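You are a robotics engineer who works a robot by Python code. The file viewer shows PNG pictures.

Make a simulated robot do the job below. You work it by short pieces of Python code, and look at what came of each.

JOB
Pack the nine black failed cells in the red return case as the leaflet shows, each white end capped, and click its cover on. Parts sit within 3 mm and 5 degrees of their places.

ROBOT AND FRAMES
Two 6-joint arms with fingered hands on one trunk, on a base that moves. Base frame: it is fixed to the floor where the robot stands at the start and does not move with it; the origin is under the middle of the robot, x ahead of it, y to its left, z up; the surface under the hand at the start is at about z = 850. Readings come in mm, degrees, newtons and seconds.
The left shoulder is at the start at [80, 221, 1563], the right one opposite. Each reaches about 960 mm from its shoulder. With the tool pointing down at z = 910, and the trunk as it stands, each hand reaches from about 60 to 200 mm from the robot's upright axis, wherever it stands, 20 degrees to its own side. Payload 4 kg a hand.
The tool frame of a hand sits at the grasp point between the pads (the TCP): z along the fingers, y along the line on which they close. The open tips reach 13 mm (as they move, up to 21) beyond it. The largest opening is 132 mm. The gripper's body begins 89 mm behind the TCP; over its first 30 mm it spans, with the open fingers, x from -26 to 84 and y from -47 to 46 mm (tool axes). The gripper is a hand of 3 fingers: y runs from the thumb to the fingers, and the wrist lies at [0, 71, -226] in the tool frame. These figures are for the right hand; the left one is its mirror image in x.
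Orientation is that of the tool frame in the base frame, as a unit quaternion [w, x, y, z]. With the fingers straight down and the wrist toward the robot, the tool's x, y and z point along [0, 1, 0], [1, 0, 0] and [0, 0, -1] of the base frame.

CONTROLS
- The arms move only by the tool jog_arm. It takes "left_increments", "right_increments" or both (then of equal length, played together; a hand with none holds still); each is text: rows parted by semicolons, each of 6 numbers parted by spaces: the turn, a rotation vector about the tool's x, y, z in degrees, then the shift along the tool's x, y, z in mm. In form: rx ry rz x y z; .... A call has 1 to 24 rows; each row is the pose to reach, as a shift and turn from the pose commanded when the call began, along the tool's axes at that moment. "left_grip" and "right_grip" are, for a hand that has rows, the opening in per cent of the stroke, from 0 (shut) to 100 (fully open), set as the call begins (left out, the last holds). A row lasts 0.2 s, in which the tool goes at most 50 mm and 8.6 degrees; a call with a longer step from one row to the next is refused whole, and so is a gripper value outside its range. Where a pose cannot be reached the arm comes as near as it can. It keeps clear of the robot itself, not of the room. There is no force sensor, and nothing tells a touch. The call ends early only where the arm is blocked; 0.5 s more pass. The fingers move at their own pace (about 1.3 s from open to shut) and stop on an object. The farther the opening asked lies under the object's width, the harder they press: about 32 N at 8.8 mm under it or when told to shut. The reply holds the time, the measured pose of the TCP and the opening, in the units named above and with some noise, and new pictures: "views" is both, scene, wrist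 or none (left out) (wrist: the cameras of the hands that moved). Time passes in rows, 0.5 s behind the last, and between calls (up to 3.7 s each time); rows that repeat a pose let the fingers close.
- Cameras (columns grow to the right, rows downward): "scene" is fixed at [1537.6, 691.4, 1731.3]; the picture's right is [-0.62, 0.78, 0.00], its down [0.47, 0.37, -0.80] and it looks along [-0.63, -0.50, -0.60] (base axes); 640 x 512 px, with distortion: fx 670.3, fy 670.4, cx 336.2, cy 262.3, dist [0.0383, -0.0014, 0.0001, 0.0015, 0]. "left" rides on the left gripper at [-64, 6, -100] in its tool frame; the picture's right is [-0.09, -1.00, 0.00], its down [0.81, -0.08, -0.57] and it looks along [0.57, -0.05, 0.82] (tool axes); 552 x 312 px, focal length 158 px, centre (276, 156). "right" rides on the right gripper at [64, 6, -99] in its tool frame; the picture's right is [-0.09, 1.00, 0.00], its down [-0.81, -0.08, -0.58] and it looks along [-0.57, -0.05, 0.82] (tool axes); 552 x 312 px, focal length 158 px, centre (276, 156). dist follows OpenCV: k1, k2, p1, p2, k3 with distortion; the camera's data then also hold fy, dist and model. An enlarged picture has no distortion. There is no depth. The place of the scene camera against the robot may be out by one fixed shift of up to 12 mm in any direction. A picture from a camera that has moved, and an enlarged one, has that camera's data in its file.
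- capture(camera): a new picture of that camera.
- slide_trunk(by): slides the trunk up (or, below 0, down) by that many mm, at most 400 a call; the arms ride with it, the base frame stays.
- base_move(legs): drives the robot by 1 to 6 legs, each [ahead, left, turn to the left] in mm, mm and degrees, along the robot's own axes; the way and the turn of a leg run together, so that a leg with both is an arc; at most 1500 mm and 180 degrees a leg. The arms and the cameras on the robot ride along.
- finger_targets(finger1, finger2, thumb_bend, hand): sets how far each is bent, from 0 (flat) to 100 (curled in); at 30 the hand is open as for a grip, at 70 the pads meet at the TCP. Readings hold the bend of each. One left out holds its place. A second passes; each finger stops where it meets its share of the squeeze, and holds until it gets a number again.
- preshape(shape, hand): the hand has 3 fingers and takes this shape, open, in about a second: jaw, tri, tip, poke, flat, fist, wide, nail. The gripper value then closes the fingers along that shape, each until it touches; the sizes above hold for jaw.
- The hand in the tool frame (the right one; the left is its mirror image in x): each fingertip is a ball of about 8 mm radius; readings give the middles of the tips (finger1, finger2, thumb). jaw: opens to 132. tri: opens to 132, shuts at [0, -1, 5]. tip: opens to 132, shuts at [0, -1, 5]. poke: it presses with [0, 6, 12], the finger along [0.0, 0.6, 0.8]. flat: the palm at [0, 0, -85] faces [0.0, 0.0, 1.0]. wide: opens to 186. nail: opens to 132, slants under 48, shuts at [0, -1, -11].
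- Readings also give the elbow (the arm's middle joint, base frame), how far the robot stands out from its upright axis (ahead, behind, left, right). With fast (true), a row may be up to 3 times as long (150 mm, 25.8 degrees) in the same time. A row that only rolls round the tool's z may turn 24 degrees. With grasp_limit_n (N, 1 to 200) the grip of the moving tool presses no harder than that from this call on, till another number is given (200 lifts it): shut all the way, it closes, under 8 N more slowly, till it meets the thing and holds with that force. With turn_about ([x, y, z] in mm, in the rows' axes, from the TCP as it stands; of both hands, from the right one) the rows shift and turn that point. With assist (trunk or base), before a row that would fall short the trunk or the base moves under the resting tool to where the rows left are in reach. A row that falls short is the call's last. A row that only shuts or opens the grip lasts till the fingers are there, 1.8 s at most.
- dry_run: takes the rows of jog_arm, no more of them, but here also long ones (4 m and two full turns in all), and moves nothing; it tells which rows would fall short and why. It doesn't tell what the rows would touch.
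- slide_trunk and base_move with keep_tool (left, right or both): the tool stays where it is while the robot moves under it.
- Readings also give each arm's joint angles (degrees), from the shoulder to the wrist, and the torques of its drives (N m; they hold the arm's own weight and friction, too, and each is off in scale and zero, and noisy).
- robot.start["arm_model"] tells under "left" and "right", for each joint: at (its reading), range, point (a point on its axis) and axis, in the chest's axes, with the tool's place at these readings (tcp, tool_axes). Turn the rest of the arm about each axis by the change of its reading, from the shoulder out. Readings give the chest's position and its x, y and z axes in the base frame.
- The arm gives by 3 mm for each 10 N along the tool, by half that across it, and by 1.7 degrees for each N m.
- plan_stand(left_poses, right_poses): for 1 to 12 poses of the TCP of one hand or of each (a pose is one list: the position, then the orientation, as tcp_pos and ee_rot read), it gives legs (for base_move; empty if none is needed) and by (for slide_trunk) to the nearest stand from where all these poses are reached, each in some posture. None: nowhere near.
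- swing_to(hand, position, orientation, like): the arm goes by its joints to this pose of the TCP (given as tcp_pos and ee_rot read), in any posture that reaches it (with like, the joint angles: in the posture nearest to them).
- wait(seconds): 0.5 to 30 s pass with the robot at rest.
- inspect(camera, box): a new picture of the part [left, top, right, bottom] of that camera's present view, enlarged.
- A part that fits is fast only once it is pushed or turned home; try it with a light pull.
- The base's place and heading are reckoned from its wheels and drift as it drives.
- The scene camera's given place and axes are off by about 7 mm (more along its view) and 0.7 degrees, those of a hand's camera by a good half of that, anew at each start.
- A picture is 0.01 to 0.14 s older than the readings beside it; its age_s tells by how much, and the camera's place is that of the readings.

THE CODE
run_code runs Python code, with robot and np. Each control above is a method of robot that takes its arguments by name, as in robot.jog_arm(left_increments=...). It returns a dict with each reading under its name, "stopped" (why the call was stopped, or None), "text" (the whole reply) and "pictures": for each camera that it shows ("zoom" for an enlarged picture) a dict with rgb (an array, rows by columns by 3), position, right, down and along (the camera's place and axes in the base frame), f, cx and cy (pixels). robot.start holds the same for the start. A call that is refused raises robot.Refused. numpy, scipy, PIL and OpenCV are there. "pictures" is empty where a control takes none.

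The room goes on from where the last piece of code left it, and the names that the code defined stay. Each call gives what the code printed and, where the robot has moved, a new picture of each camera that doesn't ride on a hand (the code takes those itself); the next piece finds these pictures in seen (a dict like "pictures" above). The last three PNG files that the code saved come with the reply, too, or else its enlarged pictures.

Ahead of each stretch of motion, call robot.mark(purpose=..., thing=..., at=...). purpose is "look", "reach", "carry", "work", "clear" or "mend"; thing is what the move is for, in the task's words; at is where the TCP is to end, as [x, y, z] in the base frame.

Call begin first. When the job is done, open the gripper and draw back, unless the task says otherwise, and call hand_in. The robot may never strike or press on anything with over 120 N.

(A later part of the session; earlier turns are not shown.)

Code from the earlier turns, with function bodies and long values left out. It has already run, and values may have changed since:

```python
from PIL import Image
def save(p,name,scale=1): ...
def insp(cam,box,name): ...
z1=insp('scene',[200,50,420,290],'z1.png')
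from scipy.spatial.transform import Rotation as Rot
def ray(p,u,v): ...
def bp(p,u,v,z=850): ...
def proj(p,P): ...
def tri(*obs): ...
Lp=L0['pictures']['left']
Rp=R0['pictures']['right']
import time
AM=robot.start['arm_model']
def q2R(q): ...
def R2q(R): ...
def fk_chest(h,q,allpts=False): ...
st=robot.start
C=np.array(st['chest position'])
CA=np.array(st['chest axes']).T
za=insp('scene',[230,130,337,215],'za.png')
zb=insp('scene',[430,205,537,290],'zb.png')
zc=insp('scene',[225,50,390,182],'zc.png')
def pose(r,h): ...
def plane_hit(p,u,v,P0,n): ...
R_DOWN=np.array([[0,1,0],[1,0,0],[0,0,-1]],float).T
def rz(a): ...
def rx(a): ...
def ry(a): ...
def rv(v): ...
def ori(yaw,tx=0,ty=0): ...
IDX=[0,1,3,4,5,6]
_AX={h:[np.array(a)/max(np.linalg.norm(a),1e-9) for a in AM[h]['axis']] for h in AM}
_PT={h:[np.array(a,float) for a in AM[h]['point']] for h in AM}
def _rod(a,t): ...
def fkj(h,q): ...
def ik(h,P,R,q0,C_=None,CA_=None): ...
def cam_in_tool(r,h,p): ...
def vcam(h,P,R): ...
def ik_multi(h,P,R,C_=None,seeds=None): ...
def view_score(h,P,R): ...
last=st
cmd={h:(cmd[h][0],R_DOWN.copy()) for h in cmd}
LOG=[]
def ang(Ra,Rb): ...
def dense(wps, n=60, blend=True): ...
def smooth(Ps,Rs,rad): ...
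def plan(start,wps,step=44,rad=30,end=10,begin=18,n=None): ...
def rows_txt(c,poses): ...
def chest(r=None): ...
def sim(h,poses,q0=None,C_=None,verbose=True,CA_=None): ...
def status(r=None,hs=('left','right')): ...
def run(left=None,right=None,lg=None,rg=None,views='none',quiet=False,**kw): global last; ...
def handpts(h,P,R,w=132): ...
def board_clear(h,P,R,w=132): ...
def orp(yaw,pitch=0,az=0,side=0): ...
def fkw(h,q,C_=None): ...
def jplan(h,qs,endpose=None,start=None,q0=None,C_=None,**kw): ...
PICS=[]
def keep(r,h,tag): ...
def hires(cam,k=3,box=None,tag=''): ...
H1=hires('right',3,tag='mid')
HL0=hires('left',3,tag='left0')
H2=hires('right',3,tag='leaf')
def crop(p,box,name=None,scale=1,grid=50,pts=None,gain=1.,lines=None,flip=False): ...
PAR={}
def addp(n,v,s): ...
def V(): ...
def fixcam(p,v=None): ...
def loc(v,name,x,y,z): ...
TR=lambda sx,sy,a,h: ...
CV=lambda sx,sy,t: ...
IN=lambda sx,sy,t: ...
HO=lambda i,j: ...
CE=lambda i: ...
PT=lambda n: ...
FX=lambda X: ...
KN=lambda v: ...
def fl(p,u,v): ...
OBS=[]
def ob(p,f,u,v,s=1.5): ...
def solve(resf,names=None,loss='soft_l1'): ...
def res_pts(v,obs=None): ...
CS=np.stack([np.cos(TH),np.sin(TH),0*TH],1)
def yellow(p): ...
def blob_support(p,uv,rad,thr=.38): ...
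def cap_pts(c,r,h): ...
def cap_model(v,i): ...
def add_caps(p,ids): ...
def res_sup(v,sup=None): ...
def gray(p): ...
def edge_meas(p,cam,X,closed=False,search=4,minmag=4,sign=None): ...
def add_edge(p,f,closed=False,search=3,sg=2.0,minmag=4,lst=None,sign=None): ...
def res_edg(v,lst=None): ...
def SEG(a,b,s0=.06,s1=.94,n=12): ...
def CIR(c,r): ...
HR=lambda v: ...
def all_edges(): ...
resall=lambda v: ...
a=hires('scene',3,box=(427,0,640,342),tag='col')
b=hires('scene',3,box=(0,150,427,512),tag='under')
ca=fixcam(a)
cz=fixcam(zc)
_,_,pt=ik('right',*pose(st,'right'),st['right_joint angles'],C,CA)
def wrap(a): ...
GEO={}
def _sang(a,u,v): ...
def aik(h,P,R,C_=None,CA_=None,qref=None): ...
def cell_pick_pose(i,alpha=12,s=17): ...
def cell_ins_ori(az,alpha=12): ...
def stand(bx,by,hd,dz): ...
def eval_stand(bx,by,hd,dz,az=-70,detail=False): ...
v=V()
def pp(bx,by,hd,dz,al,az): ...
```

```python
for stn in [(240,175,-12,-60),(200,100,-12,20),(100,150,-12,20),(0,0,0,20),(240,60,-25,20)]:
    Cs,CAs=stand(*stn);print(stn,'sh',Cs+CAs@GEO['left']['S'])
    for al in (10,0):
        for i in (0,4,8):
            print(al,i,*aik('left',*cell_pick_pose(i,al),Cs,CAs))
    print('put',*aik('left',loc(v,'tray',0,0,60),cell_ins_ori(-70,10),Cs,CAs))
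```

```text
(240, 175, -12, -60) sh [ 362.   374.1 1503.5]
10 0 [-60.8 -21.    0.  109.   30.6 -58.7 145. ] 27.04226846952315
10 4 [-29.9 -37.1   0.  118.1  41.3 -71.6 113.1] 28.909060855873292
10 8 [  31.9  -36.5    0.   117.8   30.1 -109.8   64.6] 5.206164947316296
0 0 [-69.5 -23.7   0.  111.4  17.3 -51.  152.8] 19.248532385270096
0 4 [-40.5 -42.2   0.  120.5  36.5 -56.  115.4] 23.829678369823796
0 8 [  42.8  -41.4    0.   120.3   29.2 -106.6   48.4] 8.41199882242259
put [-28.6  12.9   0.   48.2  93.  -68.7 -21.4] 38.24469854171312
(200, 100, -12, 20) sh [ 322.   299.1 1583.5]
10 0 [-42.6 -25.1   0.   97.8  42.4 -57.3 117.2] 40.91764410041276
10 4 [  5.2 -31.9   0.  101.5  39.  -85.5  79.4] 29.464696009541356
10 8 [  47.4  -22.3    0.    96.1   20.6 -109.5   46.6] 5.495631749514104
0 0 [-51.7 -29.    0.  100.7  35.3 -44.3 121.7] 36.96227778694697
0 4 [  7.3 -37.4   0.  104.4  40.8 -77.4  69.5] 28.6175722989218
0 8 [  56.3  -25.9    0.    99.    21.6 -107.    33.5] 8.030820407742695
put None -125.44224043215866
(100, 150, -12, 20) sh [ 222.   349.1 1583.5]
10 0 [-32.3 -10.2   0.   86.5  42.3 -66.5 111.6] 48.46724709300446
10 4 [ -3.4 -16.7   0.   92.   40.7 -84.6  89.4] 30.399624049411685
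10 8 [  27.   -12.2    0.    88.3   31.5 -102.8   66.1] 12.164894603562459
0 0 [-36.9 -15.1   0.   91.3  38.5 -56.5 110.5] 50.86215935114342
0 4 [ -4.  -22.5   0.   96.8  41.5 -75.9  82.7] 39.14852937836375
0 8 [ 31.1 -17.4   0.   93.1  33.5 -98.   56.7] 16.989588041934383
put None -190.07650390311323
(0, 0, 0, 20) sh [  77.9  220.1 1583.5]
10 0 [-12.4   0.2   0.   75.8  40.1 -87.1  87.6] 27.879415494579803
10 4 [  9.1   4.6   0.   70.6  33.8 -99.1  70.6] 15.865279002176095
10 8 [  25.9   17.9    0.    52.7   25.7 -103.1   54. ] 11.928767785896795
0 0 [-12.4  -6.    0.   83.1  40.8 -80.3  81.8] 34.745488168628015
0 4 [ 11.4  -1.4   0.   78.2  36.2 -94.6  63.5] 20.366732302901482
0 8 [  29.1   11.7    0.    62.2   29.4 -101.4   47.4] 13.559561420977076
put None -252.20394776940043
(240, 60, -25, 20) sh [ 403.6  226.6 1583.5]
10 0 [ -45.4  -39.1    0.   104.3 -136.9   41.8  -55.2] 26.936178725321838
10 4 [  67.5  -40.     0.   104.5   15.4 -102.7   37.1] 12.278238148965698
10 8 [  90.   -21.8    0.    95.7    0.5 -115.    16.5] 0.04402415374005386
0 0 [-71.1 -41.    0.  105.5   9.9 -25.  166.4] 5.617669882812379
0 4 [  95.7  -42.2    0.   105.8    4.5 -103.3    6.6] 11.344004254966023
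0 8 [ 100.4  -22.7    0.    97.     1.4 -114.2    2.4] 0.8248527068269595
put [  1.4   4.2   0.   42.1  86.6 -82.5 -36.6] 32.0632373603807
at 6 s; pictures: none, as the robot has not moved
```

```python
# refine the board from the calibrated cameras
c=fixcam(z1);a0=v['st0'];c0=v['st2'];n=(c0-a0)/np.linalg.norm(c0-a0)
tl=plane_hit(c,379,150,a0,n);tr_=tri((c,159,28),(fixcam(H2),*fl(H2,1509,123)));br=bp(fixcam(H2),*fl(H2,1375,818),854)
print(tl,tr_,br)
LB=np.array([v['st1'],br,tl,tr_[0]])
LPd=np.array([LB[0]+a*(LB[1]-LB[0])+b*(LB[2]-LB[0]) for a in np.linspace(0,1,44) for b in np.linspace(0,1,30)])
Pr,Rr=pose(last,'right')
def ride(bx,by,hd,dz): return rz(hd)@Pr+[bx,by,dz],rz(hd)@Rr
out=[]
for bx in range(100,261,30):
  for by in range(80,241,30):
    for hd in (-20,-26,-32,-38,-44):
      for dz in (20,0,-20,-40,-60):
        if board_clear('right',*ride(bx,by,hd,dz))<60: continue
        a_,b_=pp(bx,by,hd,dz,10,-68)
        if min(a_,b_)>3: out.append((a_,b_,bx,by,hd,dz))
out.sort(key=lambda o:-min(o[0],o[1]*.4));print(len(out))
for o in out[:25]: print(np.array(o),eval_stand(*o[2:]),round(board_clear('right',*ride(*o[2:]))))
```

```text
[ 502.2 -115.  1116.3] (array([ 403.5, -522.4, 1113.8]), [1.3, 1.3]) [ 257.7 -489.9  854. ]
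14
[  7.5  14.9 250.  230.  -38.    0. ] {'ins': 33, 'pick': 7, 'put': 19, 'caps': -146, 'capput': 27, 'cover': 23} 69
[  5.7  22.5 220.  230.  -38.  -20. ] {'ins': 31, 'pick': 5, 'put': 25, 'caps': -147, 'capput': 24, 'cover': 22} 84
[  5.5  27.9 190.  230.  -32.  -60. ] {'ins': 29, 'pick': 5, 'put': 29, 'caps': -159, 'capput': 22, 'cover': 17} 68
[  5.4  15.5 160.  230.  -32.  -60. ] {'ins': 31, 'pick': 4, 'put': 17, 'caps': -175, 'capput': 22, 'cover': 17} 93
[  5.1  18.2 220.  230.  -44.    0. ] {'ins': 32, 'pick': 5, 'put': 22, 'caps': -140, 'capput': 24, 'cover': 23} 119
[  8.1  11.1 190.  230.  -32.  -40. ] {'ins': 32, 'pick': 7, 'put': 15, 'caps': -170, 'capput': 25, 'cover': 20} 78
[  4.4  26.5 250.  200.  -38.    0. ] {'ins': 30, 'pick': 4, 'put': 29, 'caps': -126, 'capput': 23, 'cover': 22} 62
[  4.2  14.1 160.  230.  -38.  -40. ] {'ins': 32, 'pick': 3, 'put': 17, 'caps': -165, 'capput': 22, 'cover': 17} 125
[  4.2  17.2 220.  200.  -38.    0. ] {'ins': 32, 'pick': 4, 'put': 21, 'caps': -140, 'capput': 23, 'cover': 25} 88
[  3.8  26.7 190.  230.  -38.  -40. ] {'ins': 30, 'pick': 3, 'put': 28, 'caps': -149, 'capput': 21, 'cover': 20} 100
[  3.3   9.  160.  230.  -44.  -20. ] {'ins': 32, 'pick': 3, 'put': 14, 'caps': -156, 'capput': 22, 'cover': 19} 160
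[  3.3  21.3 250.  200.  -44.   20. ] {'ins': 31, 'pick': 3, 'put': 25, 'caps': -121, 'capput': 24, 'cover': 7} 97
[  3.1  11.4 160.  200.  -26.  -60. ] {'ins': 32, 'pick': 2, 'put': 14, 'caps': -176, 'capput': 19, 'cover': 18} 65
[  6.5   4.6 190.  230.  -38.  -20. ] {'ins': 33, 'pick': 6, 'put': 12, 'caps': -161, 'capput': 25, 'cover': 21} 110
at 6 s; pictures: none, as the robot has not moved
```

```python
def cell_pick_pose(i,alpha=10,s=17,side=4):
    v=V();a=v['rack'][2]
    return loc(v,'rack',-s,(i-4)*v['rack'][3],v['rack'][4]+4),rz(a)@rx(side)@ry(alpha)@rz(90)@R_DOWN
print(cell_pick_pose(8))
def leg_clear(bx,by,hd):
    d=rz(hd).T@(np.array([[360,490,0],[413,479,0]])-[bx,by,0]).T
    return np.hypot(np.maximum(np.abs(d[0])-300,0),np.maximum(np.abs(d[1])-290,0)).min()
out=[]
for bx in range(100,281,20):
  for by in range(60,221,20):
    for hd in (-20,-26,-32,-38,-44):
      if leg_clear(bx,by,hd)<45: continue
      for dz in (20,0,-20,-40,-60):
        if board_clear('right',*ride(bx,by,hd,dz))<55: continue
        a_,b_=pp(bx,by,hd,dz,10,-68)
        if min(a_,b_)>1: out.append((a_,b_,bx,by,hd,dz,leg_clear(bx,by,hd)))
out.sort(key=lambda o:-min(o[0],o[1]*.4));print(len(out))
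for o in out[:25]: print(np.array(o),eval_stand(*o[2:6]),round(board_clear('right',*ride(*o[2:6]))))
```

```text
(array([441.5, 361.5, 868.8]), array([[-1. ,  0.2, -0.2],
       [ 0.2,  1. ,  0.1],
       [ 0.2,  0.1, -1. ]]))
91
[  7.   19.2 160.  220.  -38.  -40.   45.9] {'ins': 31, 'pick': 7, 'put': 21, 'caps': -158, 'capput': 21, 'cover': 17} 123
[  7.   21.8 180.  200.  -32.  -40.   51.3] {'ins': 31, 'pick': 7, 'put': 24, 'caps': -155, 'capput': 21, 'cover': 17} 79
[  6.7  17.  200.  180.  -38.    0.   52.8] {'ins': 31, 'pick': 7, 'put': 20, 'caps': -137, 'capput': 21, 'cover': 26} 101
[  6.6  19.5 220.  160.  -32.    0.   64. ] {'ins': 31, 'pick': 7, 'put': 22, 'caps': -134, 'capput': 21, 'cover': 26} 56
[  6.5  19.1 180.  200.  -38.  -20.   49.3] {'ins': 31, 'pick': 7, 'put': 22, 'caps': -147, 'capput': 21, 'cover': 23} 112
[  6.5  18.7 220.  140.  -38.   20.   72. ] {'ins': 30, 'pick': 7, 'put': 22, 'caps': -117, 'capput': 20, 'cover': 18} 85
[  6.4  21.5 200.  180.  -32.  -20.   57.7] {'ins': 31, 'pick': 6, 'put': 24, 'caps': -144, 'capput': 21, 'cover': 23} 67
[  4.9  29.3 220.  160.  -38.    0.   56.2] {'ins': 29, 'pick': 5, 'put': 31, 'caps': -115, 'capput': 19, 'cover': 23} 79
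[  4.9  12.2 200.  120.  -38.   20.  100.1] {'ins': 31, 'pick': 5, 'put': 16, 'caps': -116, 'capput': 18, 'cover': 19} 98
[  4.7  23.2 200.  160.  -38.    0.   68.5] {'ins': 30, 'pick': 5, 'put': 25, 'caps': -125, 'capput': 19, 'cover': 27} 96
[  4.7  12.6 180.  160.  -38.    0.   80.9] {'ins': 31, 'pick': 5, 'put': 16, 'caps': -135, 'capput': 19, 'cover': 28} 113
[  7.9  11.7 220.  160.  -38.   20.   56.2] {'ins': 32, 'pick': 8, 'put': 17, 'caps': -128, 'capput': 22, 'cover': 23} 89
[  4.7  16.6 200.  140.  -32.    0.   91.6] {'ins': 31, 'pick': 5, 'put': 19, 'caps': -132, 'capput': 19, 'cover': 28} 69
[  4.6  20.1 180.  180.  -44.    0.   58. ] {'ins': 30, 'pick': 5, 'put': 22, 'caps': -128, 'capput': 19, 'cover': 24} 143
[  7.1  11.4 160.  200.  -26.  -60.   58.3] {'ins': 32, 'pick': 7, 'put': 14, 'caps': -176, 'capput': 19, 'cover': 18} 65
[  4.3  31.8 160.  220.  -38.  -60.   45.9] {'ins': 28, 'pick': 4, 'put': 33, 'caps': -147, 'capput': 18, 'cover': 16} 114
[  4.3  33.4 180.  200.  -32.  -60.   51.3] {'ins': 28, 'pick': 4, 'put': 34, 'caps': -144, 'capput': 18, 'cover': 16} 69
[  6.6  10.6 180.  180.  -32.  -20.   68.3] {'ins': 32, 'pick': 7, 'put': 15, 'caps': -154, 'capput': 21, 'cover': 21} 84
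[  4.2  27.5 160.  200.  -32.  -60.   61.9] {'ins': 29, 'pick': 4, 'put': 29, 'caps': -155, 'capput': 19, 'cover': 15} 86
[  4.1  25.4 140.  220.  -38.  -60.   58.2] {'ins': 30, 'pick': 4, 'put': 27, 'caps': -158, 'capput': 18, 'cover': 16} 130
[  6.9  10.  160.  200.  -32.  -40.   61.9] {'ins': 32, 'pick': 7, 'put': 13, 'caps': -166, 'capput': 20, 'cover': 18} 96
[  4.   16.1 160.  180.  -38.  -20.   77.4] {'ins': 31, 'pick': 4, 'put': 18, 'caps': -145, 'capput': 19, 'cover': 25} 125
[  4.   19.3 140.  200.  -32.  -60.   72.5] {'ins': 31, 'pick': 4, 'put': 20, 'caps': -166, 'capput': 18, 'cover': 17} 103
[  3.9  19.5 180.  160.  -32.  -20.   85.2] {'ins': 31, 'pick': 4, 'put': 21, 'caps': -142, 'capput': 19, 'cover': 25} 80
[  3.9  15.7 120.  220.  -38.  -60.   70.5] {'ins': 31, 'pick': 4, 'put': 17, 'caps': -170, 'capput': 19, 'cover': 18} 147
at 6 s; pictures: none, as the robot has not moved
```

```python
cu=fixcam(b)
print('post',[bp(cu,u,w,851) for u,w in [(1150,1062),(1190,1033),(1113,1015)]])
th=np.radians(-34);Vm=np.array([[np.sin(th),-(1-np.cos(th))],[1-np.cos(th),np.sin(th)]])/th
leg=np.linalg.solve(Vm,[215,153]);print(leg)
Pl,Rl=pose(last,'left')
for s in np.linspace(.1,1,10):
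    t=th*s;Vs=np.array([[np.sin(t),-(1-np.cos(t))],[1-np.cos(t),np.sin(t)]])/t;xy=Vs@leg*s
    print(xy,round(np.degrees(t)),round(board_clear('right',*ride(*xy,np.degrees(t),0))),round(leg_clear(*xy,np.degrees(t))),rz(np.degrees(t))@Pl+[*xy,0],ride(*xy,np.degrees(t),0)[0])
```

```text
post [array([1034.8,  399.3,  851. ]), array([1008.9,  405.3,  851. ]), array([1024.8,  369.5,  851. ])]
[163.3 212.3]
[16.9 20.7] -3 102 199 [667.9 297.5 986.6] [ 279.6 -233.7 1042.1]
[35.1 40.4] -7 104 192 [701.3 278.1 986.6] [ 282.2 -229.1 1042.1]
[54.4 59. ] -10 107 187 [733.5 256.8 986.6] [ 285.1 -224.7 1042.1]
[74.7 76.4] -14 104 179 [764.4 233.5 986.6] [ 288.2 -220.5 1042.1]
[96.1 92.6] -17 98 167 [793.9 208.5 986.6] [ 291.5 -216.5 1042.1]
[118.3 107.4] -20 92 153 [821.8 181.8 986.6] [ 295.1 -212.7 1042.1]
[141.4 121. ] -24 86 136 [848.1 153.5 986.6] [ 299.  -209.1 1042.1]
[165.3 133.1] -27 80 116 [872.6 123.6 986.6] [ 303.  -205.7 1042.1]
[189.9 143.8] -31 73 95 [895.4  92.4 986.6] [ 307.2 -202.6 1042.1]
[215. 153.] -34 67 70 [916.2  59.9 986.6] [ 311.6 -199.7 1042.1]
at 6 s; pictures: none, as the robot has not moved
```

```python
robot.mark(purpose='reach',thing='white insert',at=[874.,319.,880.])
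r=robot.base_move(legs=[[163,212,-34]]);last=r;LOG.append(r)
print(r['text'])
```

```text
t: 8.5
left_tcp_pos: [917.5, 62.9, 986.4]
left_ee_rot: [-0.001, 0.882, 0.471, 0.0]
left_grip_width: 132.1
left_shape: jaw
left_bend: [30.0, 30.0, 30.0]
left_fingertips: [[-12.0, 74.3, 4.3], [11.6, 73.7, 4.6], [0.0, -74.0, 3.4]]
left_joint angles: [8.6, 54.5, 0.0, 13.5, -5.7, -107.7, -8.3]
left_joint torques: [-0.61, 18.43, 0.05, 5.45, -0.09, -0.58, 0.1]
left_elbow: [703.4, 154.7, 1375.2]
right_tcp_pos: [311.7, -198.7, 1041.9]
right_ee_rot: [0.165, 0.27, 0.947, -0.054]
right_grip_width: 132.0
right_shape: jaw
right_bend: [30.0, 30.0, 30.0]
right_fingertips: [[12.2, 74.2, 4.8], [-11.4, 73.2, 4.7], [-0.7, -75.2, 4.2]]
right_joint angles: [-24.7, -40.9, 0.0, 137.0, -45.0, -95.0, -64.5]
right_joint torques: [-0.53, -4.08, -0.6, 9.15, -0.77, 0.36, 0.18]
right_elbow: [-54.9, -38.4, 1256.7]
trunk travel left (down, up): [-816.0, 24.0]
robot x, y, heading: [215.8, 154.4, -33.9]
stands out: [764.0, 290.0, 359.0, 382.0]
chest position: [217.3, 152.3, 1563.3]
chest axes: [[0.8305, -0.557, -0.0017], [0.557, 0.8305, 0.0002], [0.0013, -0.0011, 1.0]]
at 9 s; pictures: scene
```

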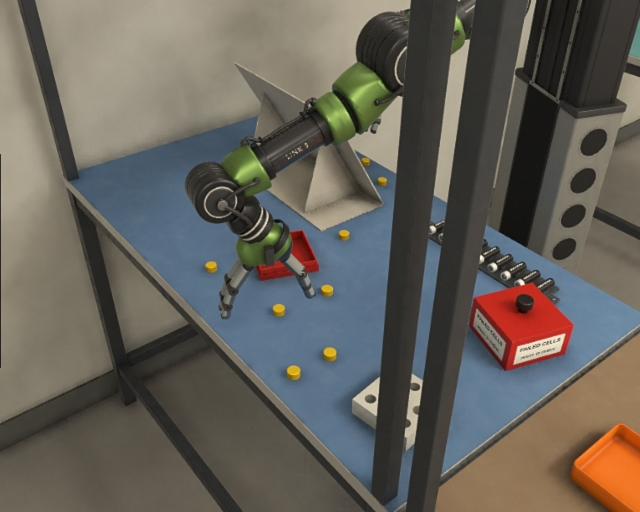

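```python
for p in PICS+[Lp,Rp]:
    if p['h']!='scene': p['old']=True
addp('odo',[0,0,0],[6,6,.8])
def odoT(v):
    e=v['odo'];R=rz(e[2]);c=np.array([215,154,0.]);return R,c-R@c+[e[0],e[1],0]
def fixcam(p,v=None):
    v=v or V();h=p.get('h','scene');d=v[h]
    M=np.array([p['right'],p['down'],p['along']],float).T
    q={k:p[k] for k in ('f','cx','cy','fy','dist','rgb') if k in p};pos=np.array(p['position'],float)
    pos=pos+M@d[:3];M=M@Rot.from_rotvec(np.radians(d[3:])).as_matrix()
    if p.get('old'):
        R,t=odoT(v);pos=R@pos+t;M=R@M
    if p.get('dp') in v:
        e=v[p['dp']];pos=pos+e[:3];M=Rot.from_rotvec(np.radians(e[3:])).as_matrix()@M
    q['position']=pos;q['right'],q['down'],q['along']=M.T
    return q
def oldfx(X): 
    def f(v):
        R,t=odoT(v);return R@X+t
    return f
for k,o in enumerate(OBS):
    if o[0] is za or o[0] is zb: OBS[k]=(o[0],oldfx(o[1](None)),)+o[2:]
for h in cmd: cmd[h]=pose(last,h)
HL1=hires('left',3,tag='l1');HR3=hires('right',3,tag='r3')
def model_lines(v,what=('tray','cover','ins','caps','cells')):
    L=[];sq=[(1,1),(1,-1),(-1,-1),(-1,1),(1,1)]
    if 'tray' in what:
        for a,h in [(1,4),(2,4),(0,3),(0,None)]: L.append([TR(*s,a,h)(v) for s in sq])
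    if 'cover' in what:
        for t in (0,1): L.append([CV(*s,t)(v) for s in sq])
    if 'ins' in what:
        for t in (0,1): L.append([IN(*s,t)(v) for s in sq])
        for i in (-1,0,1):
            for j in (-1,0,1): X=CIR(HO(i,j),HR)(v);L.append(np.vstack([X,X[:1]]))
    if 'caps' in what:
        for i in range(9):
            X=np.r_[v['cap%d'%i],v['zt'][0]+v['capd'][1]]+CS*v['capd'][0];L.append(np.vstack([X,X[:1]]))
    if 'cells' in what:
        ex=rz(v['rack'][2])
        for i in range(9):
            X=CE(i)(v)+9.2*(CS[:,[2,0,1]]@ex.T);L.append(np.vstack([X,X[:1]]))
    return L
def overlay(p,L,name,box=None,scale=1,**kw):
    c=fixcam(p);H,W=p['rgb'].shape[:2]
    ls=[proj(c,np.array(l)) for l in L if ((np.array(l)-c['position'])@c['along']).min()>10]
    return crop(p,box or (0,0,W,H),name,scale,lines=ls,**kw)
overlay(HL1,model_lines(V()),'a.png',grid=100);overlay(HR3,model_lines(V()),'b.png',grid=100);
```

```text
at 9 s; pictures: a.png, b.png
```

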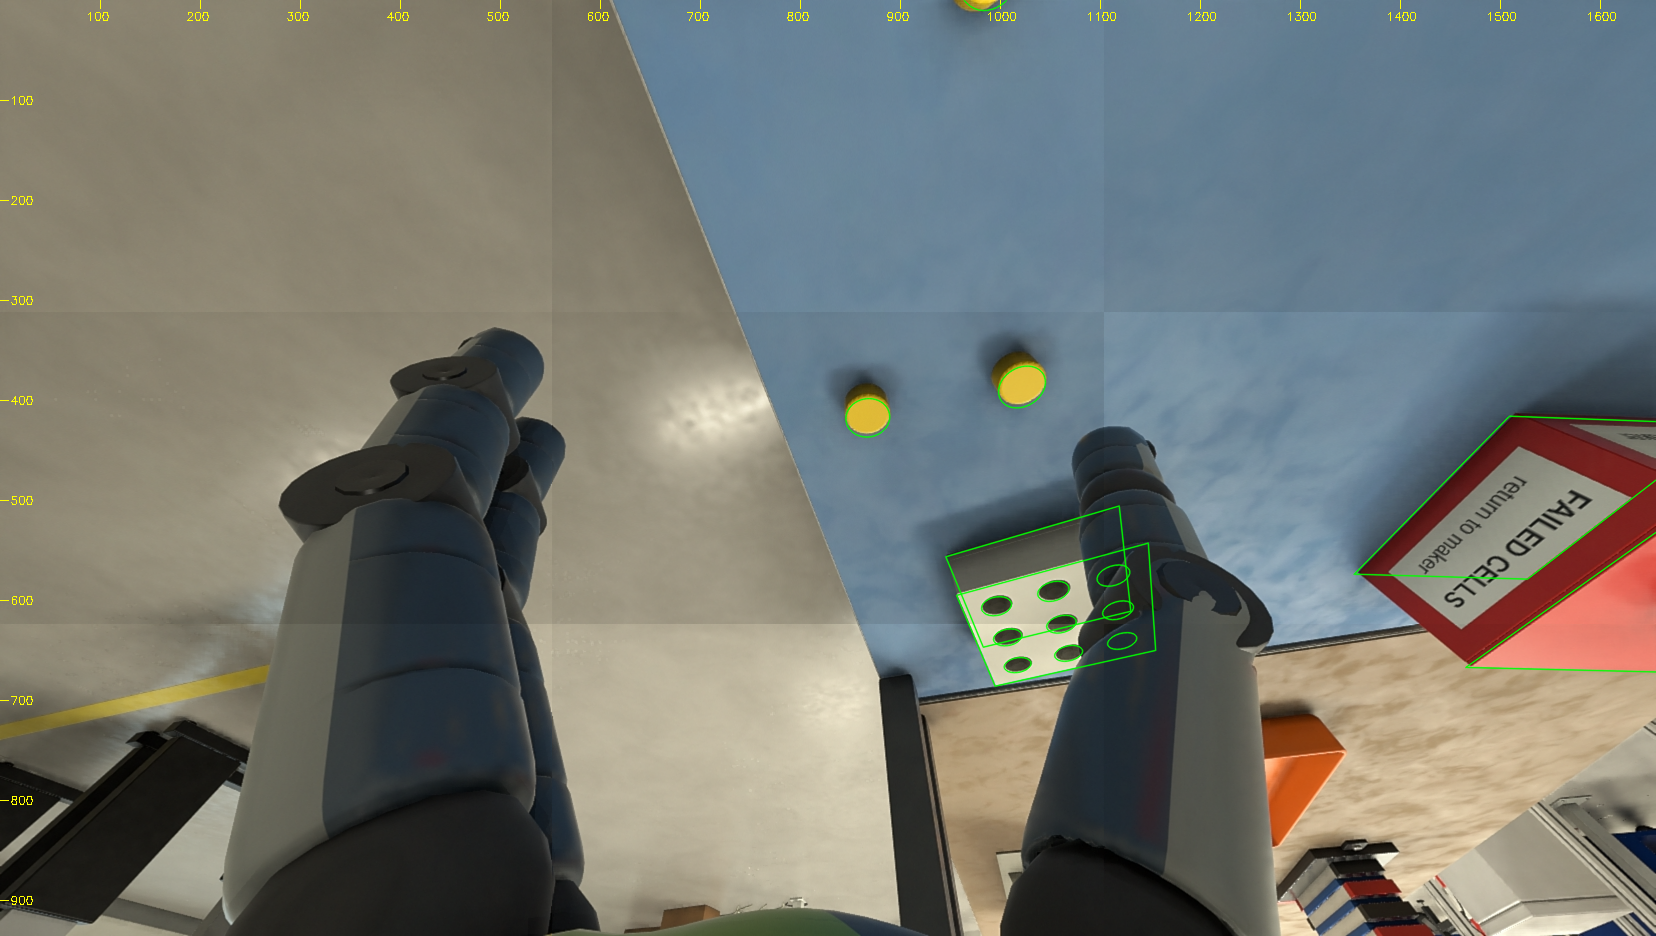

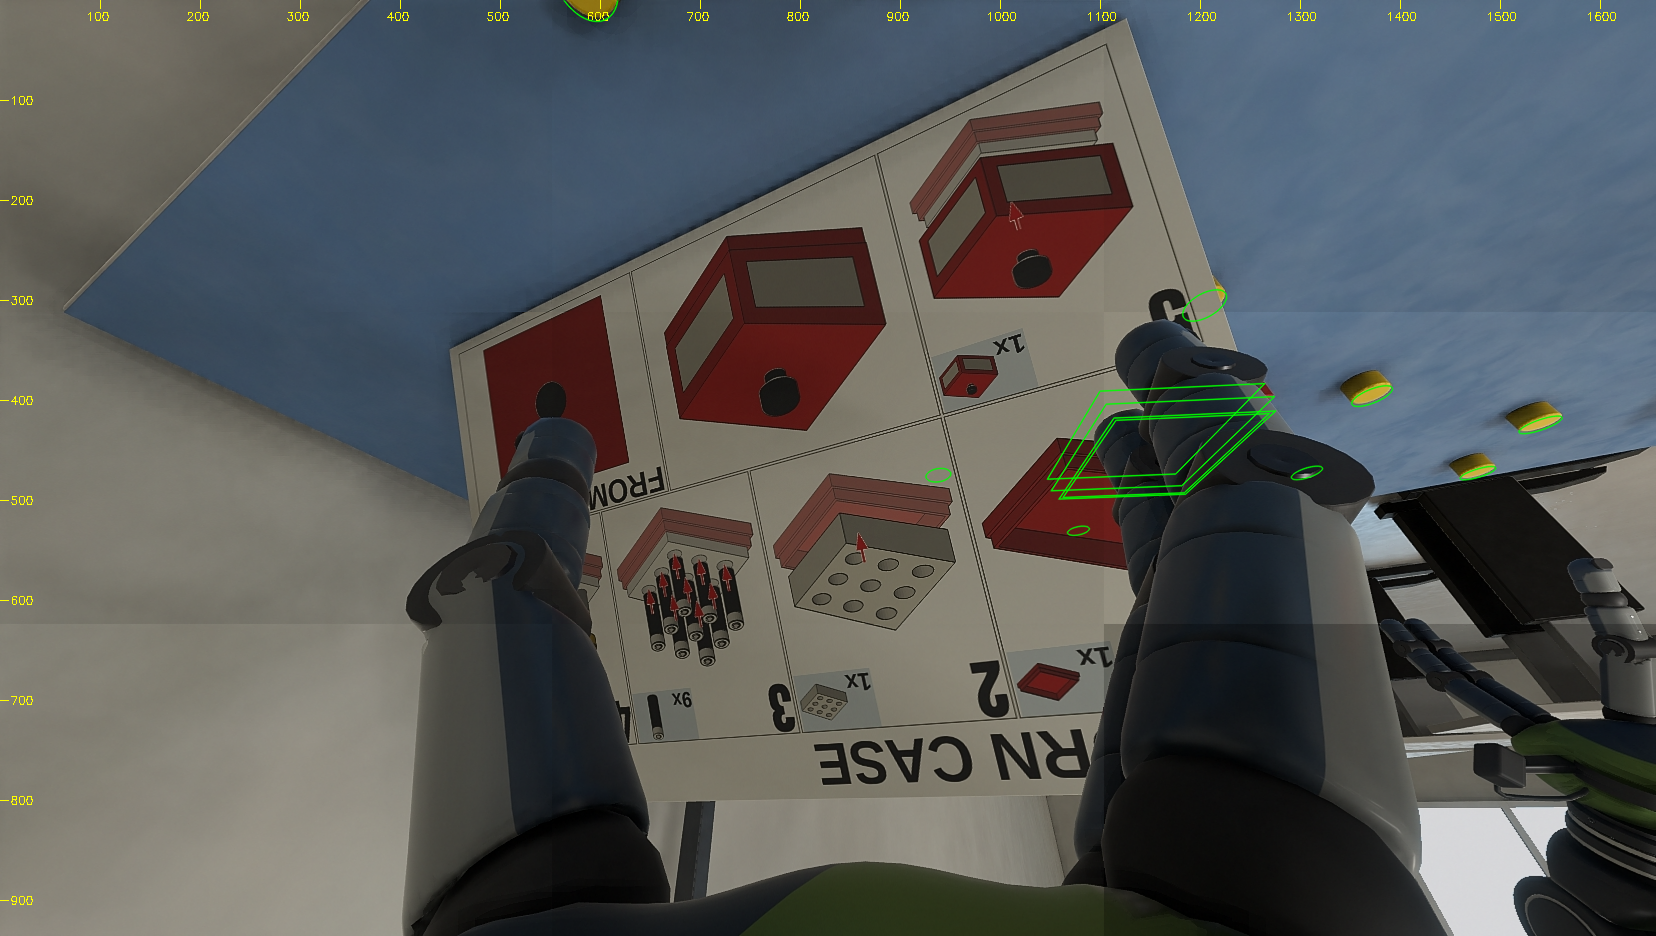

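```python
def give_dp(p,name):
    p['dp']='dp_'+name;addp(p['dp'],np.zeros(6),[.3,.3,.3,.06,.06,.06])
for p,nm in [(HL0,'HL0'),(H1,'H1'),(H2,'H2'),(HL1,'HL1'),(HR3,'HR3'),(Rp,'Rp')]: give_dp(p,nm)
add_caps(HL1,[7,8]);add_caps(HR3,[5,7])
for i,j in [(1,-1),(1,0),(1,1),(0,-1),(0,0)]: add_edge(HL1,CIR(HO(i,j),HR),True,4)
add_edge(HL1,SEG(IN(1,-1,1),IN(-1,-1,1),.05,.6));add_edge(HL1,SEG(IN(1,-1,1),IN(1,1,1)));add_edge(HL1,SEG(IN(1,-1,0),IN(-1,-1,0),.05,.6))
add_edge(HL1,SEG(CV(1,-1,0),CV(1,1,0)),search=4);add_edge(HL1,SEG(CV(1,1,0),CV(1,1,1)),search=4)
t0=time.time();sd=solve(resall);print(time.time()-t0)
def show(names=None):
    for k in names or PAR: print(k,np.round(PAR[k][0],2).tolist(),np.round(sd[k],2).tolist() if k in sd else '')
show([k for k in PAR if not k.startswith('dp')])
v=V()
G_INS=np.r_[v['ins'][:2],v['zt'][0]+34-8];R_INS=ori(90+v['ins'][2])
print(aik('left',G_INS+[0,0,60],R_INS),aik('left',G_INS,R_INS))
for z in (90,40,30): print(aik('left',loc(v,'tray',0,0,z),ori(90+v['tray'][2])))
```

```text
12.77800464630127
scene [-1.15, 2.89, 2.47, -0.19, 0.56, -0.82] [3.07, 1.85, 4.54, 0.06, 0.12, 0.1]
left [2.53, -0.09, 2.13, -0.07, -0.03, -0.4] [1.37, 1.32, 1.09, 0.09, 0.09, 0.11]
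right [-2.44, 2.73, 1.31, -0.16, -0.45, 0.13] [0.98, 1.06, 0.91, 0.12, 0.12, 0.08]
zt [850.62] [0.98]
tray [677.34, -123.19, -34.54] [1.26, 1.13, 0.19]
trayd [63.91, 60.68, 57.86, 13.96, 25.61, 3.96] [0.28, 0.28, 0.28, 0.73, 0.33, 1.2]
cover [586.73, 388.2, -30.51] [1.89, 2.11, 0.18]
coverd [64.09, 72.46, 98.31, 15.0] [0.2, 0.3, 1.18, 20.0]
ins [873.52, 317.63, -4.59] [1.95, 1.91, 0.16]
insd [56.86, 33.6, 35.95, 9.49] [0.18, 0.2, 0.12, 0.05]
rack [426.86, 216.77, -12.31, 35.82, 14.22] [2.37, 1.91, 0.36, 0.24, 1.26]
capd [11.54, 13.86] [0.09, 0.27]
cap0 [597.22, -288.08] [1.28, 1.15]
cap1 [528.17, -70.42] [1.17, 1.23]
cap2 [215.24, -240.27] [1.61, 1.59]
cap3 [273.63, -144.25] [1.38, 1.48]
cap4 [804.37, -213.72] [1.42, 1.19]
cap5 [708.39, 26.03] [1.37, 1.27]
cap6 [816.42, -8.53] [1.49, 1.3]
cap7 [847.48, 145.49] [1.66, 1.54]
cap8 [923.85, 124.66] [1.76, 1.55]
st0 [542.43, -125.84, 853.19] [1.41, 1.51, 1.46]
st1 [358.95, -80.9, 854.57] [3.25, 2.05, 2.35]
st2 [442.78, -533.01, 852.78] [10.25, 13.65, 9.21]
odo [-0.85, -1.1, 0.03] [0.85, 1.32, 0.1]
(array([ 44.9,  17.1,   0. ,  69.9,  38.6, -97.8,  76.1]), np.float64(17.232931455716653)) (array([ 44.9,  20.1,   0. ,  55.1,  38.2, -88.5,  68.7]), np.float64(26.51099034841124))
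(array([-14.8,  15.5,   0. ,  72.9,  39.4, -79.9,  99.9]), np.float64(35.12567156193546))
(array([-14.8,  17.5,   0. ,  61.6,  40.9, -72.7,  93.7]), np.float64(42.31451322941514))
(array([-14.8,  18.1,   0. ,  58.9,  41.3, -71.1,  92.3]), np.float64(43.85854522934686))
at 9 s; pictures: none, as the robot has not moved
```

```python
def sdbox(X,c,yaw,half):
    d=np.abs((X-c)@rz(yaw))-half
    return np.linalg.norm(np.maximum(d,0),axis=-1)+np.minimum(d.max(-1),0)
def obstacles():
    v=V();z=v['zt'][0];O={}
    O['post']=([1020,410,1400],-12,[22,50,600])
    O['table']=([*((np.array([360,562])+[768,-800])/2+[22,-15]),z-20],-12.3,[350,650,20])
    O['cover']=([*v['cover'][:2],z+36],v['cover'][2],[64,64,36.5]);O['knob']=([*v['cover'][:2],z+85],0,[15,15,14])
    O['rack']=(loc(v,'rack',-33,0,12),v['rack'][2],[36,156,12])
    O['tray']=([*v['tray'][:2],z+TRAYH/2],v['tray'][2],[64,64,TRAYH/2])
    O['gusset']=([470,-235,z+60],-14,[55,35,60])
    for i in CAPS_LEFT: O['cap%d'%i]=([*v['cap%d'%i],z+7],0,[11,11,7])
    return O
TRAYH=26;CAPS_LEFT=list(range(9))
def handpts(h,P,R,w=132):
    s=1 if h=='right' else -1; o=w/2+8
    k=(o-8)/66
    pts=[([12*s,o,5],8.5),([-12*s,o,5],8.5),([0,-o,4],8.5),([12,o+3,-18],12),([-12,o+3,-18],12),([0,-o-3,-18],12),
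         ([12,30+36*k,-50],14),([-12,30+36*k,-50],14),([0,-30-32*k,-50],14),([0,22,-115],28),([0,-22,-115],28),([68*s,6,-108],20),([0,10,-135],42),([0,35,-175],40),([0,71,-226],58)]
    return np.array([P+R@np.array(p) for p,_ in pts]),np.array([r for _,r in pts])
def check(h,poses,w=132,skip=(),q0=None,verbose=False,C_=None):
    O=obstacles();c,ca=chest();c=c if C_ is None else C_
    q=np.array(last[h+'_joint angles'] if q0 is None else q0,float);worst={};mm=[];dq=0
    for n,(P,R) in enumerate(poses):
        q2,m=aik(h,P,R,c,ca,qref=q);mm.append(round(m))
        X,r=handpts(h,P,R,w)
        if q2 is not None:
            dq=max(dq,np.abs(q2-q).max());q=q2;pt=c+fkj(h,q)[3]@ca.T
            A=np.vstack([np.linspace(pt[1],pt[2],5),np.linspace(pt[3],pt[4],5)]);X=np.vstack([X,A]);r=np.r_[r,[60]*5,[50]*5]
        d={k:(sdbox(X,np.array(o[0]),o[1],np.array(o[2]))-r).min() for k,o in O.items() if k not in skip}
        d['board']=(np.linalg.norm(X[:,None]-LPd[None],axis=2).min(1)-r).min()
        for k,x in d.items():
            if k not in worst or x<worst[k][0]: worst[k]=(round(x),n)
        if verbose: print(n,P,q,round(m))
    print('rows',len(poses),'margins',mm,'maxdq',round(dq));print('clear',{k:x for k,x in worst.items() if x[0]<60})
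    return min(mm),min(x[0] for x in worst.values()),q
def dry(h,poses):
    t=robot.dry_run(**{h+'_increments':rows_txt(cmd[h],poses[:24])})['text'].split('\n')[0];print(t);return t.startswith('every')
Hv=(G_INS+[0,0,55],R_INS)
qH=aik('left',*Hv)[0]
pth=plan(cmd['left'],[([890,190,965],ori(30)),Hv],rad=60)
check('left',pth,verbose=True);dry('left',pth)
```

```text
0 [915.4  72.5 984.8] [   8.6   54.5    0.    13.5   -5.7 -107.7   -8.3] -102
1 [912.2  87.4 982.3] [  11.9   48.4    0.    24.6    0.3 -113.1    0.5] 2
2 [908.9 102.8 979.7] [  14.    44.2    0.    32.1    4.3 -116.3    6.6] -1
3 [905.5 118.2 977.1] [  16.1   41.     0.    37.7    8.4 -118.    13. ] -3
4 [902.2 133.6 974.5] [  18.3   38.1    0.    42.4   12.5 -118.9   19.5] -4
5 [898.9 149.  971.9] [  20.6   35.5    0.    46.7   16.4 -119.    25.9] -4
6 [895.5 164.4 969.3] [  22.9   33.     0.    50.5   20.2 -118.6   32.2] -4
7 [892.3 180.  966.5] [  25.2   30.6    0.    54.    23.6 -117.6   38.4] -3
8 [889.4 196.4 963. ] [  27.6   28.5    0.    57.    26.6 -116.1   44.1] -1
9 [886.9 213.7 958.8] [  30.2   26.5    0.    59.4   29.3 -114.1   49.4] 1
10 [884.6 231.5 954.1] [  32.7   24.7    0.    61.5   31.5 -111.8   54.3] 3
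11 [882.3 249.3 949.5] [  35.3   22.9    0.    63.4   33.5 -109.1   59.1] 6
12 [880.  267.1 944.8] [  37.9   21.3    0.    65.1   35.2 -106.3   63.6] 9
13 [877.7 284.9 940.2] [  40.4   19.8    0.    66.6   36.6 -103.2   67.9] 12
14 [875.7 300.4 936.1] [  42.6   18.5    0.    67.8   37.6 -100.4   71.5] 15
15 [874.3 311.3 933.3] [ 44.1  17.7   0.   68.5  38.2 -98.3  74. ] 17
16 [873.5 317.6 931.6] [ 44.9  17.2   0.   68.9  38.5 -97.1  75.5] 18
rows 17 margins [-102, 2, -1, -3, -4, -4, -4, -3, -1, 1, 3, 6, 9, 12, 15, 17, 18] maxdq 11
clear {'post': (26, 12)}
left hand would fall short: row 2, 3, 4, 5, 6, 7, 8, 9, 10, 11, 12, 13, 14 (row 2: joint 5 at its end (1 is at the shoulder); short by 5.0 mm and 2.0 degrees; another posture of the arm reaches the last pose; with assist the robot looks for a place from which the rows are in reach)
at 9 s; pictures: scene
```

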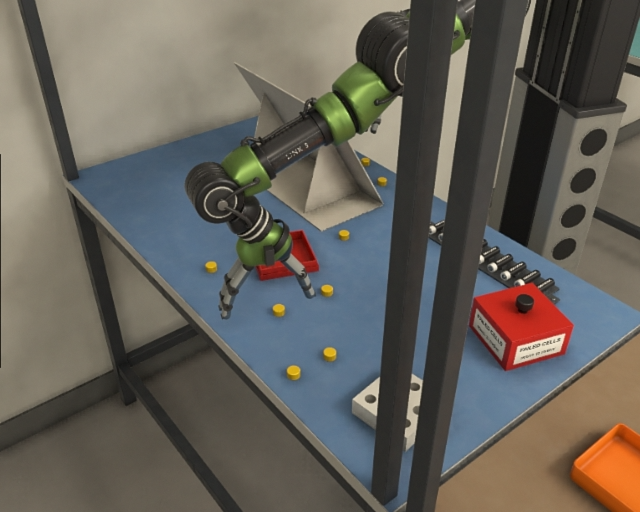

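```python
qm=(np.array(last['left_joint angles'])+qH)/2+np.array([0,-4,0,6,0,-2,0])
pth=jplan('left',[qm,qH],Hv)
m,cl,_=check('left',pth,verbose=True)
if dry('left',pth) and cl>20:
    robot.mark(purpose='reach',thing='white insert',at=list(map(float,G_INS)))
    run(left=pth)
    HL2=hires('left',3,tag='l2');overlay(HL2,model_lines(V()),'a.png',grid=100)
```

```text
0 [922.8  73.9 978.3] [   8.6   54.5    0.    13.5   -5.7 -107.7   -8.3] -105
1 [929.7  91.7 967.2] [   8.6   54.5    0.    13.5   -5.7 -107.7   -8.3] -102
2 [934.8 110.8 957.4] [  14.6   49.8    0.    18.2    1.5 -102.9    5.5] 8
3 [938.  130.4 949.1] [  17.    45.     0.    26.3    4.4 -104.3   10.9] 11
4 [939.2 150.2 942.3] [  19.3   41.5    0.    32.     7.2 -104.6   16.2] 10
5 [938.6 170.  936.8] [  21.6   38.4    0.    36.8   10.1 -104.5   21.7] 11
6 [936.3 189.4 932.5] [  24.    35.5    0.    41.2   13.  -104.2   27.1] 11
7 [932.2 208.3 929.2] [  26.4   32.9    0.    45.3   15.9 -103.8   32.6] 11
8 [926.8 226.4 926.9] [  28.7   30.4    0.    49.    18.8 -103.3   38.1] 12
9 [920.5 243.4 925.3] [  31.1   28.1    0.    52.5   21.7 -102.7   43.6] 12
10 [913.4 259.2 924.6] [  33.5   26.     0.    55.7   24.6 -101.9   49. ] 13
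11 [905.8 273.8 924.6] [  35.8   24.     0.    58.8   27.4 -101.    54.5] 14
12 [897.7 287.1 925.3] [  38.2   22.     0.    61.7   30.3 -100.1   59.9] 15
13 [889.3 299.  926.8] [ 40.5  20.3   0.   64.4  33.2 -99.1  65.4] 16
14 [881.8 308.4 928.8] [ 42.6  18.8   0.   66.6  35.7 -98.1  70.2] 17
15 [876.5 314.4 930.5] [ 44.1  17.8   0.   68.1  37.5 -97.5  73.5] 18
16 [873.5 317.6 931.6] [ 44.9  17.2   0.   68.9  38.5 -97.1  75.5] 18
rows 17 margins [-105, -102, 8, 11, 10, 11, 11, 11, 12, 12, 13, 14, 15, 16, 17, 18, 18] maxdq 14
clear {'post': (24, 12), 'table': (50, 9), 'cap7': (45, 7)}
every row is in reach
t 13.1 stopped None chest [217.0, 155.0, 1561.3] base [215.7, 154.3, -33.9]
left [873.3 319.3 932. ] err [-0.2  1.7  0.4] [-0.1  0.2 -0.1] w 132.1 q [45.3, 16.6, 0.0, 70.6, 38.6, -98.3, 75.8]
at 13 s; pictures: scene, a.png
```

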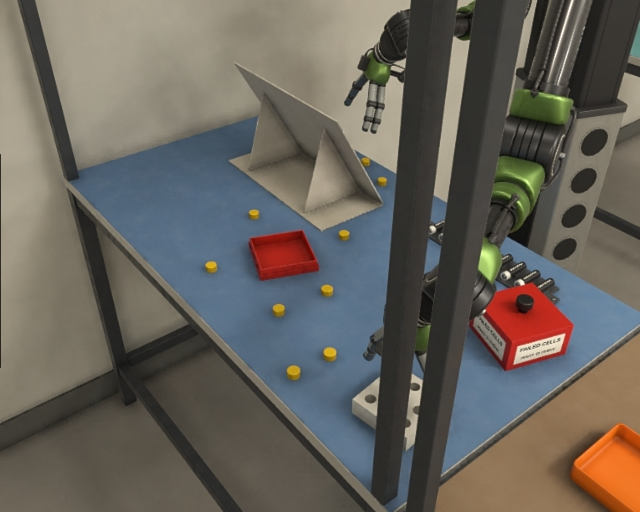

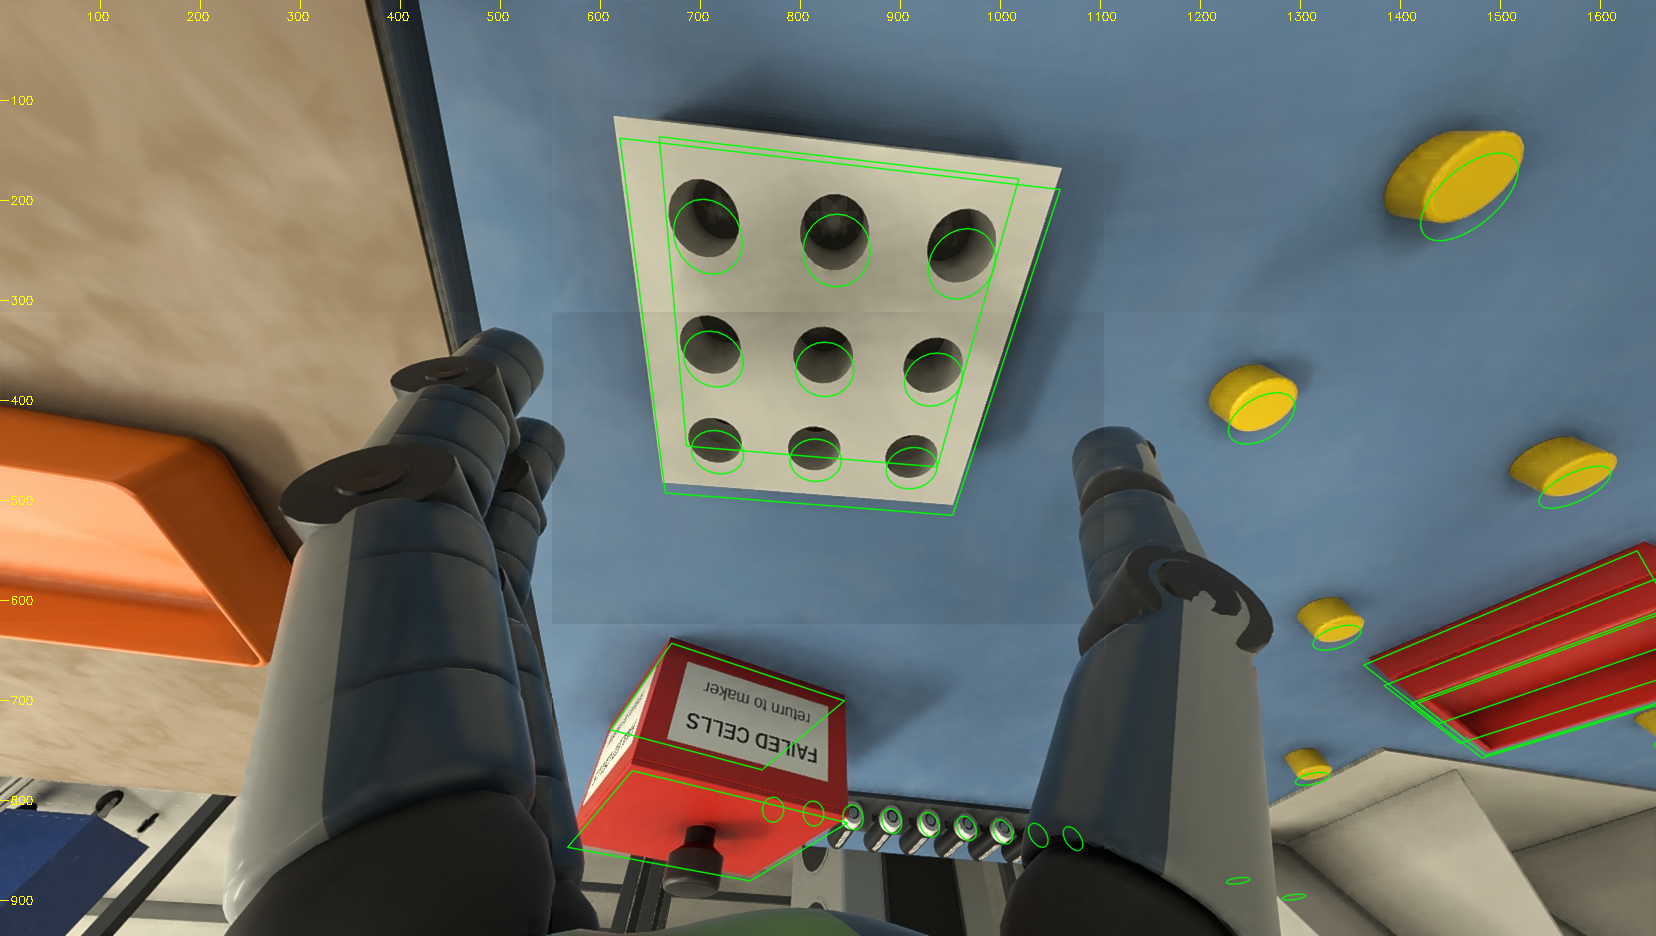

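```python
give_dp(HL2,'HL2')
for f,u,w in [(IN(1,1,1),614,116),(IN(1,-1,1),1062,168),(IN(-1,-1,1),953,505),(IN(-1,1,1),664,482),(HO(0,0),823,355),(CV(1,1,0),671,637),(CV(1,-1,0),844,694),(CV(1,1,1),632,763),(TR(1,1,0,None),1367,657),(TR(-1,1,1,4),1484,752)]: ob(HL2,f,u,w,2)
sd=solve(resall,loss='linear')
add_caps(HL2,[5,6,7,8,1])
for i in (-1,0,1):
    for j in (-1,0,1): add_edge(HL2,CIR(HO(i,j),HR),True,4)
for a_,b_ in [((1,-1),(-1,-1)),((-1,1),(1,1)),((-1,-1),(-1,1)),((1,1),(1,-1))]: add_edge(HL2,SEG(IN(*a_,1),IN(*b_,1)),search=4)
add_edge(HL2,SEG(CV(1,1,0),CV(1,-1,0)));add_edge(HL2,SEG(CV(1,-1,0),CV(1,-1,1)));add_edge(HL2,SEG(TR(1,1,0,None),TR(1,-1,0,None),.05,.7))
sd=solve(resall);show()
print(np.std(res_sup(V()))*2,np.std(res_edg(V()))*2)
overlay(HL2,model_lines(V()),'a.png',grid=100);
tipsL=hires('left',6,box=(120,85,212,189),tag='tips');tipsT=hires('left',6,box=(330,110,422,214),tag='tips')
def tipcirc(p,tips,r=8):
    c=fixcam(p);P,R=p['tcp'];L=[]
    for t in tips:
        X=P+R@np.array(t);d=X-c['position'];d/=np.linalg.norm(d);e1=np.cross(d,[0,0,1.]);e1/=np.linalg.norm(e1);e2=np.cross(d,e1)
        Y=X+r*(CS[:,:1]*e1+CS[:,1:2]*e2);L.append(np.vstack([Y,Y[:1]]))
    return L
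im=np.hstack([overlay(tipsL,tipcirc(tipsL,last['left_fingertips']),None,gain=1.5),overlay(tipsT,tipcirc(tipsT,last['left_fingertips']),None,gain=1.5)]);Image.fromarray(im).save('b.png')
```

```text
no l2 5
no l2 6
no l2 1
scene [-1.95, 1.96, -4.56, -0.26, 0.62, -0.72] [1.93, 1.63, 2.08, 0.06, 0.09, 0.07]
left [1.72, 1.37, 2.66, -0.13, -0.09, -0.32] [0.45, 0.64, 0.88, 0.08, 0.07, 0.08]
right [-1.82, 2.41, 0.78, -0.21, -0.46, 0.11] [0.73, 0.96, 0.75, 0.11, 0.09, 0.07]
zt [850.16] [0.89]
tray [677.85, -122.39, -34.63] [0.76, 0.62, 0.16]
trayd [64.08, 60.85, 58.04, 14.13, 25.89, 3.98] [0.23, 0.24, 0.25, 0.73, 0.32, 1.21]
cover [587.76, 391.43, -30.61] [0.74, 0.68, 0.15]
coverd [64.28, 72.9, 98.77, 15.0] [0.14, 0.24, 1.14, 20.0]
ins [875.18, 319.66, -4.8] [0.45, 0.44, 0.13]
insd [57.09, 33.63, 36.01, 9.39] [0.12, 0.18, 0.08, 0.05]
rack [427.4, 219.85, -12.34, 35.92, 14.64] [1.78, 0.98, 0.35, 0.22, 1.25]
capd [11.55, 14.1] [0.08, 0.26]
cap0 [597.27, -287.67] [1.05, 0.9]
cap1 [528.24, -69.08] [0.79, 0.73]
cap2 [214.62, -238.39] [1.41, 1.4]
cap3 [273.19, -142.22] [1.06, 1.15]
cap4 [805.19, -213.67] [0.88, 0.7]
cap5 [709.24, 27.27] [0.6, 0.46]
cap6 [817.58, -7.65] [0.61, 0.49]
cap7 [849.35, 146.87] [0.41, 0.38]
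cap8 [926.15, 125.91] [0.43, 0.43]
st0 [542.47, -124.75, 852.75] [1.15, 1.2, 1.38]
st1 [358.16, -79.33, 853.78] [3.2, 1.82, 2.3]
st2 [442.22, -532.8, 852.65] [10.25, 13.64, 9.22]
odo [-0.75, 0.34, -0.04] [0.76, 1.14, 0.09]
dp_HL0 [0.06, -0.04, -0.1, -0.02, 0.04, -0.0] [0.29, 0.3, 0.28, 0.06, 0.06, 0.06]
dp_H1 [0.04, 0.03, -0.07, -0.02, 0.03, 0.0] [0.29, 0.28, 0.29, 0.06, 0.05, 0.05]
dp_H2 [-0.09, 0.01, 0.01, 0.01, 0.01, 0.04] [0.3, 0.29, 0.3, 0.06, 0.06, 0.06]
dp_HL1 [-0.04, 0.08, -0.22, -0.04, 0.01, 0.02] [0.3, 0.3, 0.32, 0.06, 0.05, 0.05]
dp_HR3 [0.05, -0.08, 0.05, -0.01, -0.03, -0.06] [0.3, 0.3, 0.29, 0.06, 0.05, 0.06]
dp_Rp [-0.0, -0.03, 0.02, -0.0, -0.0, 0.0] [0.29, 0.29, 0.29, 0.06, 0.06, 0.06]
dp_HL2 [-0.02, -0.0, 0.36, 0.04, 0.06, -0.01] [0.3, 0.3, 0.33, 0.06, 0.08, 0.05]
0.6703730303205212 1.973165481634641
at 13 s; pictures: a.png, b.png
```

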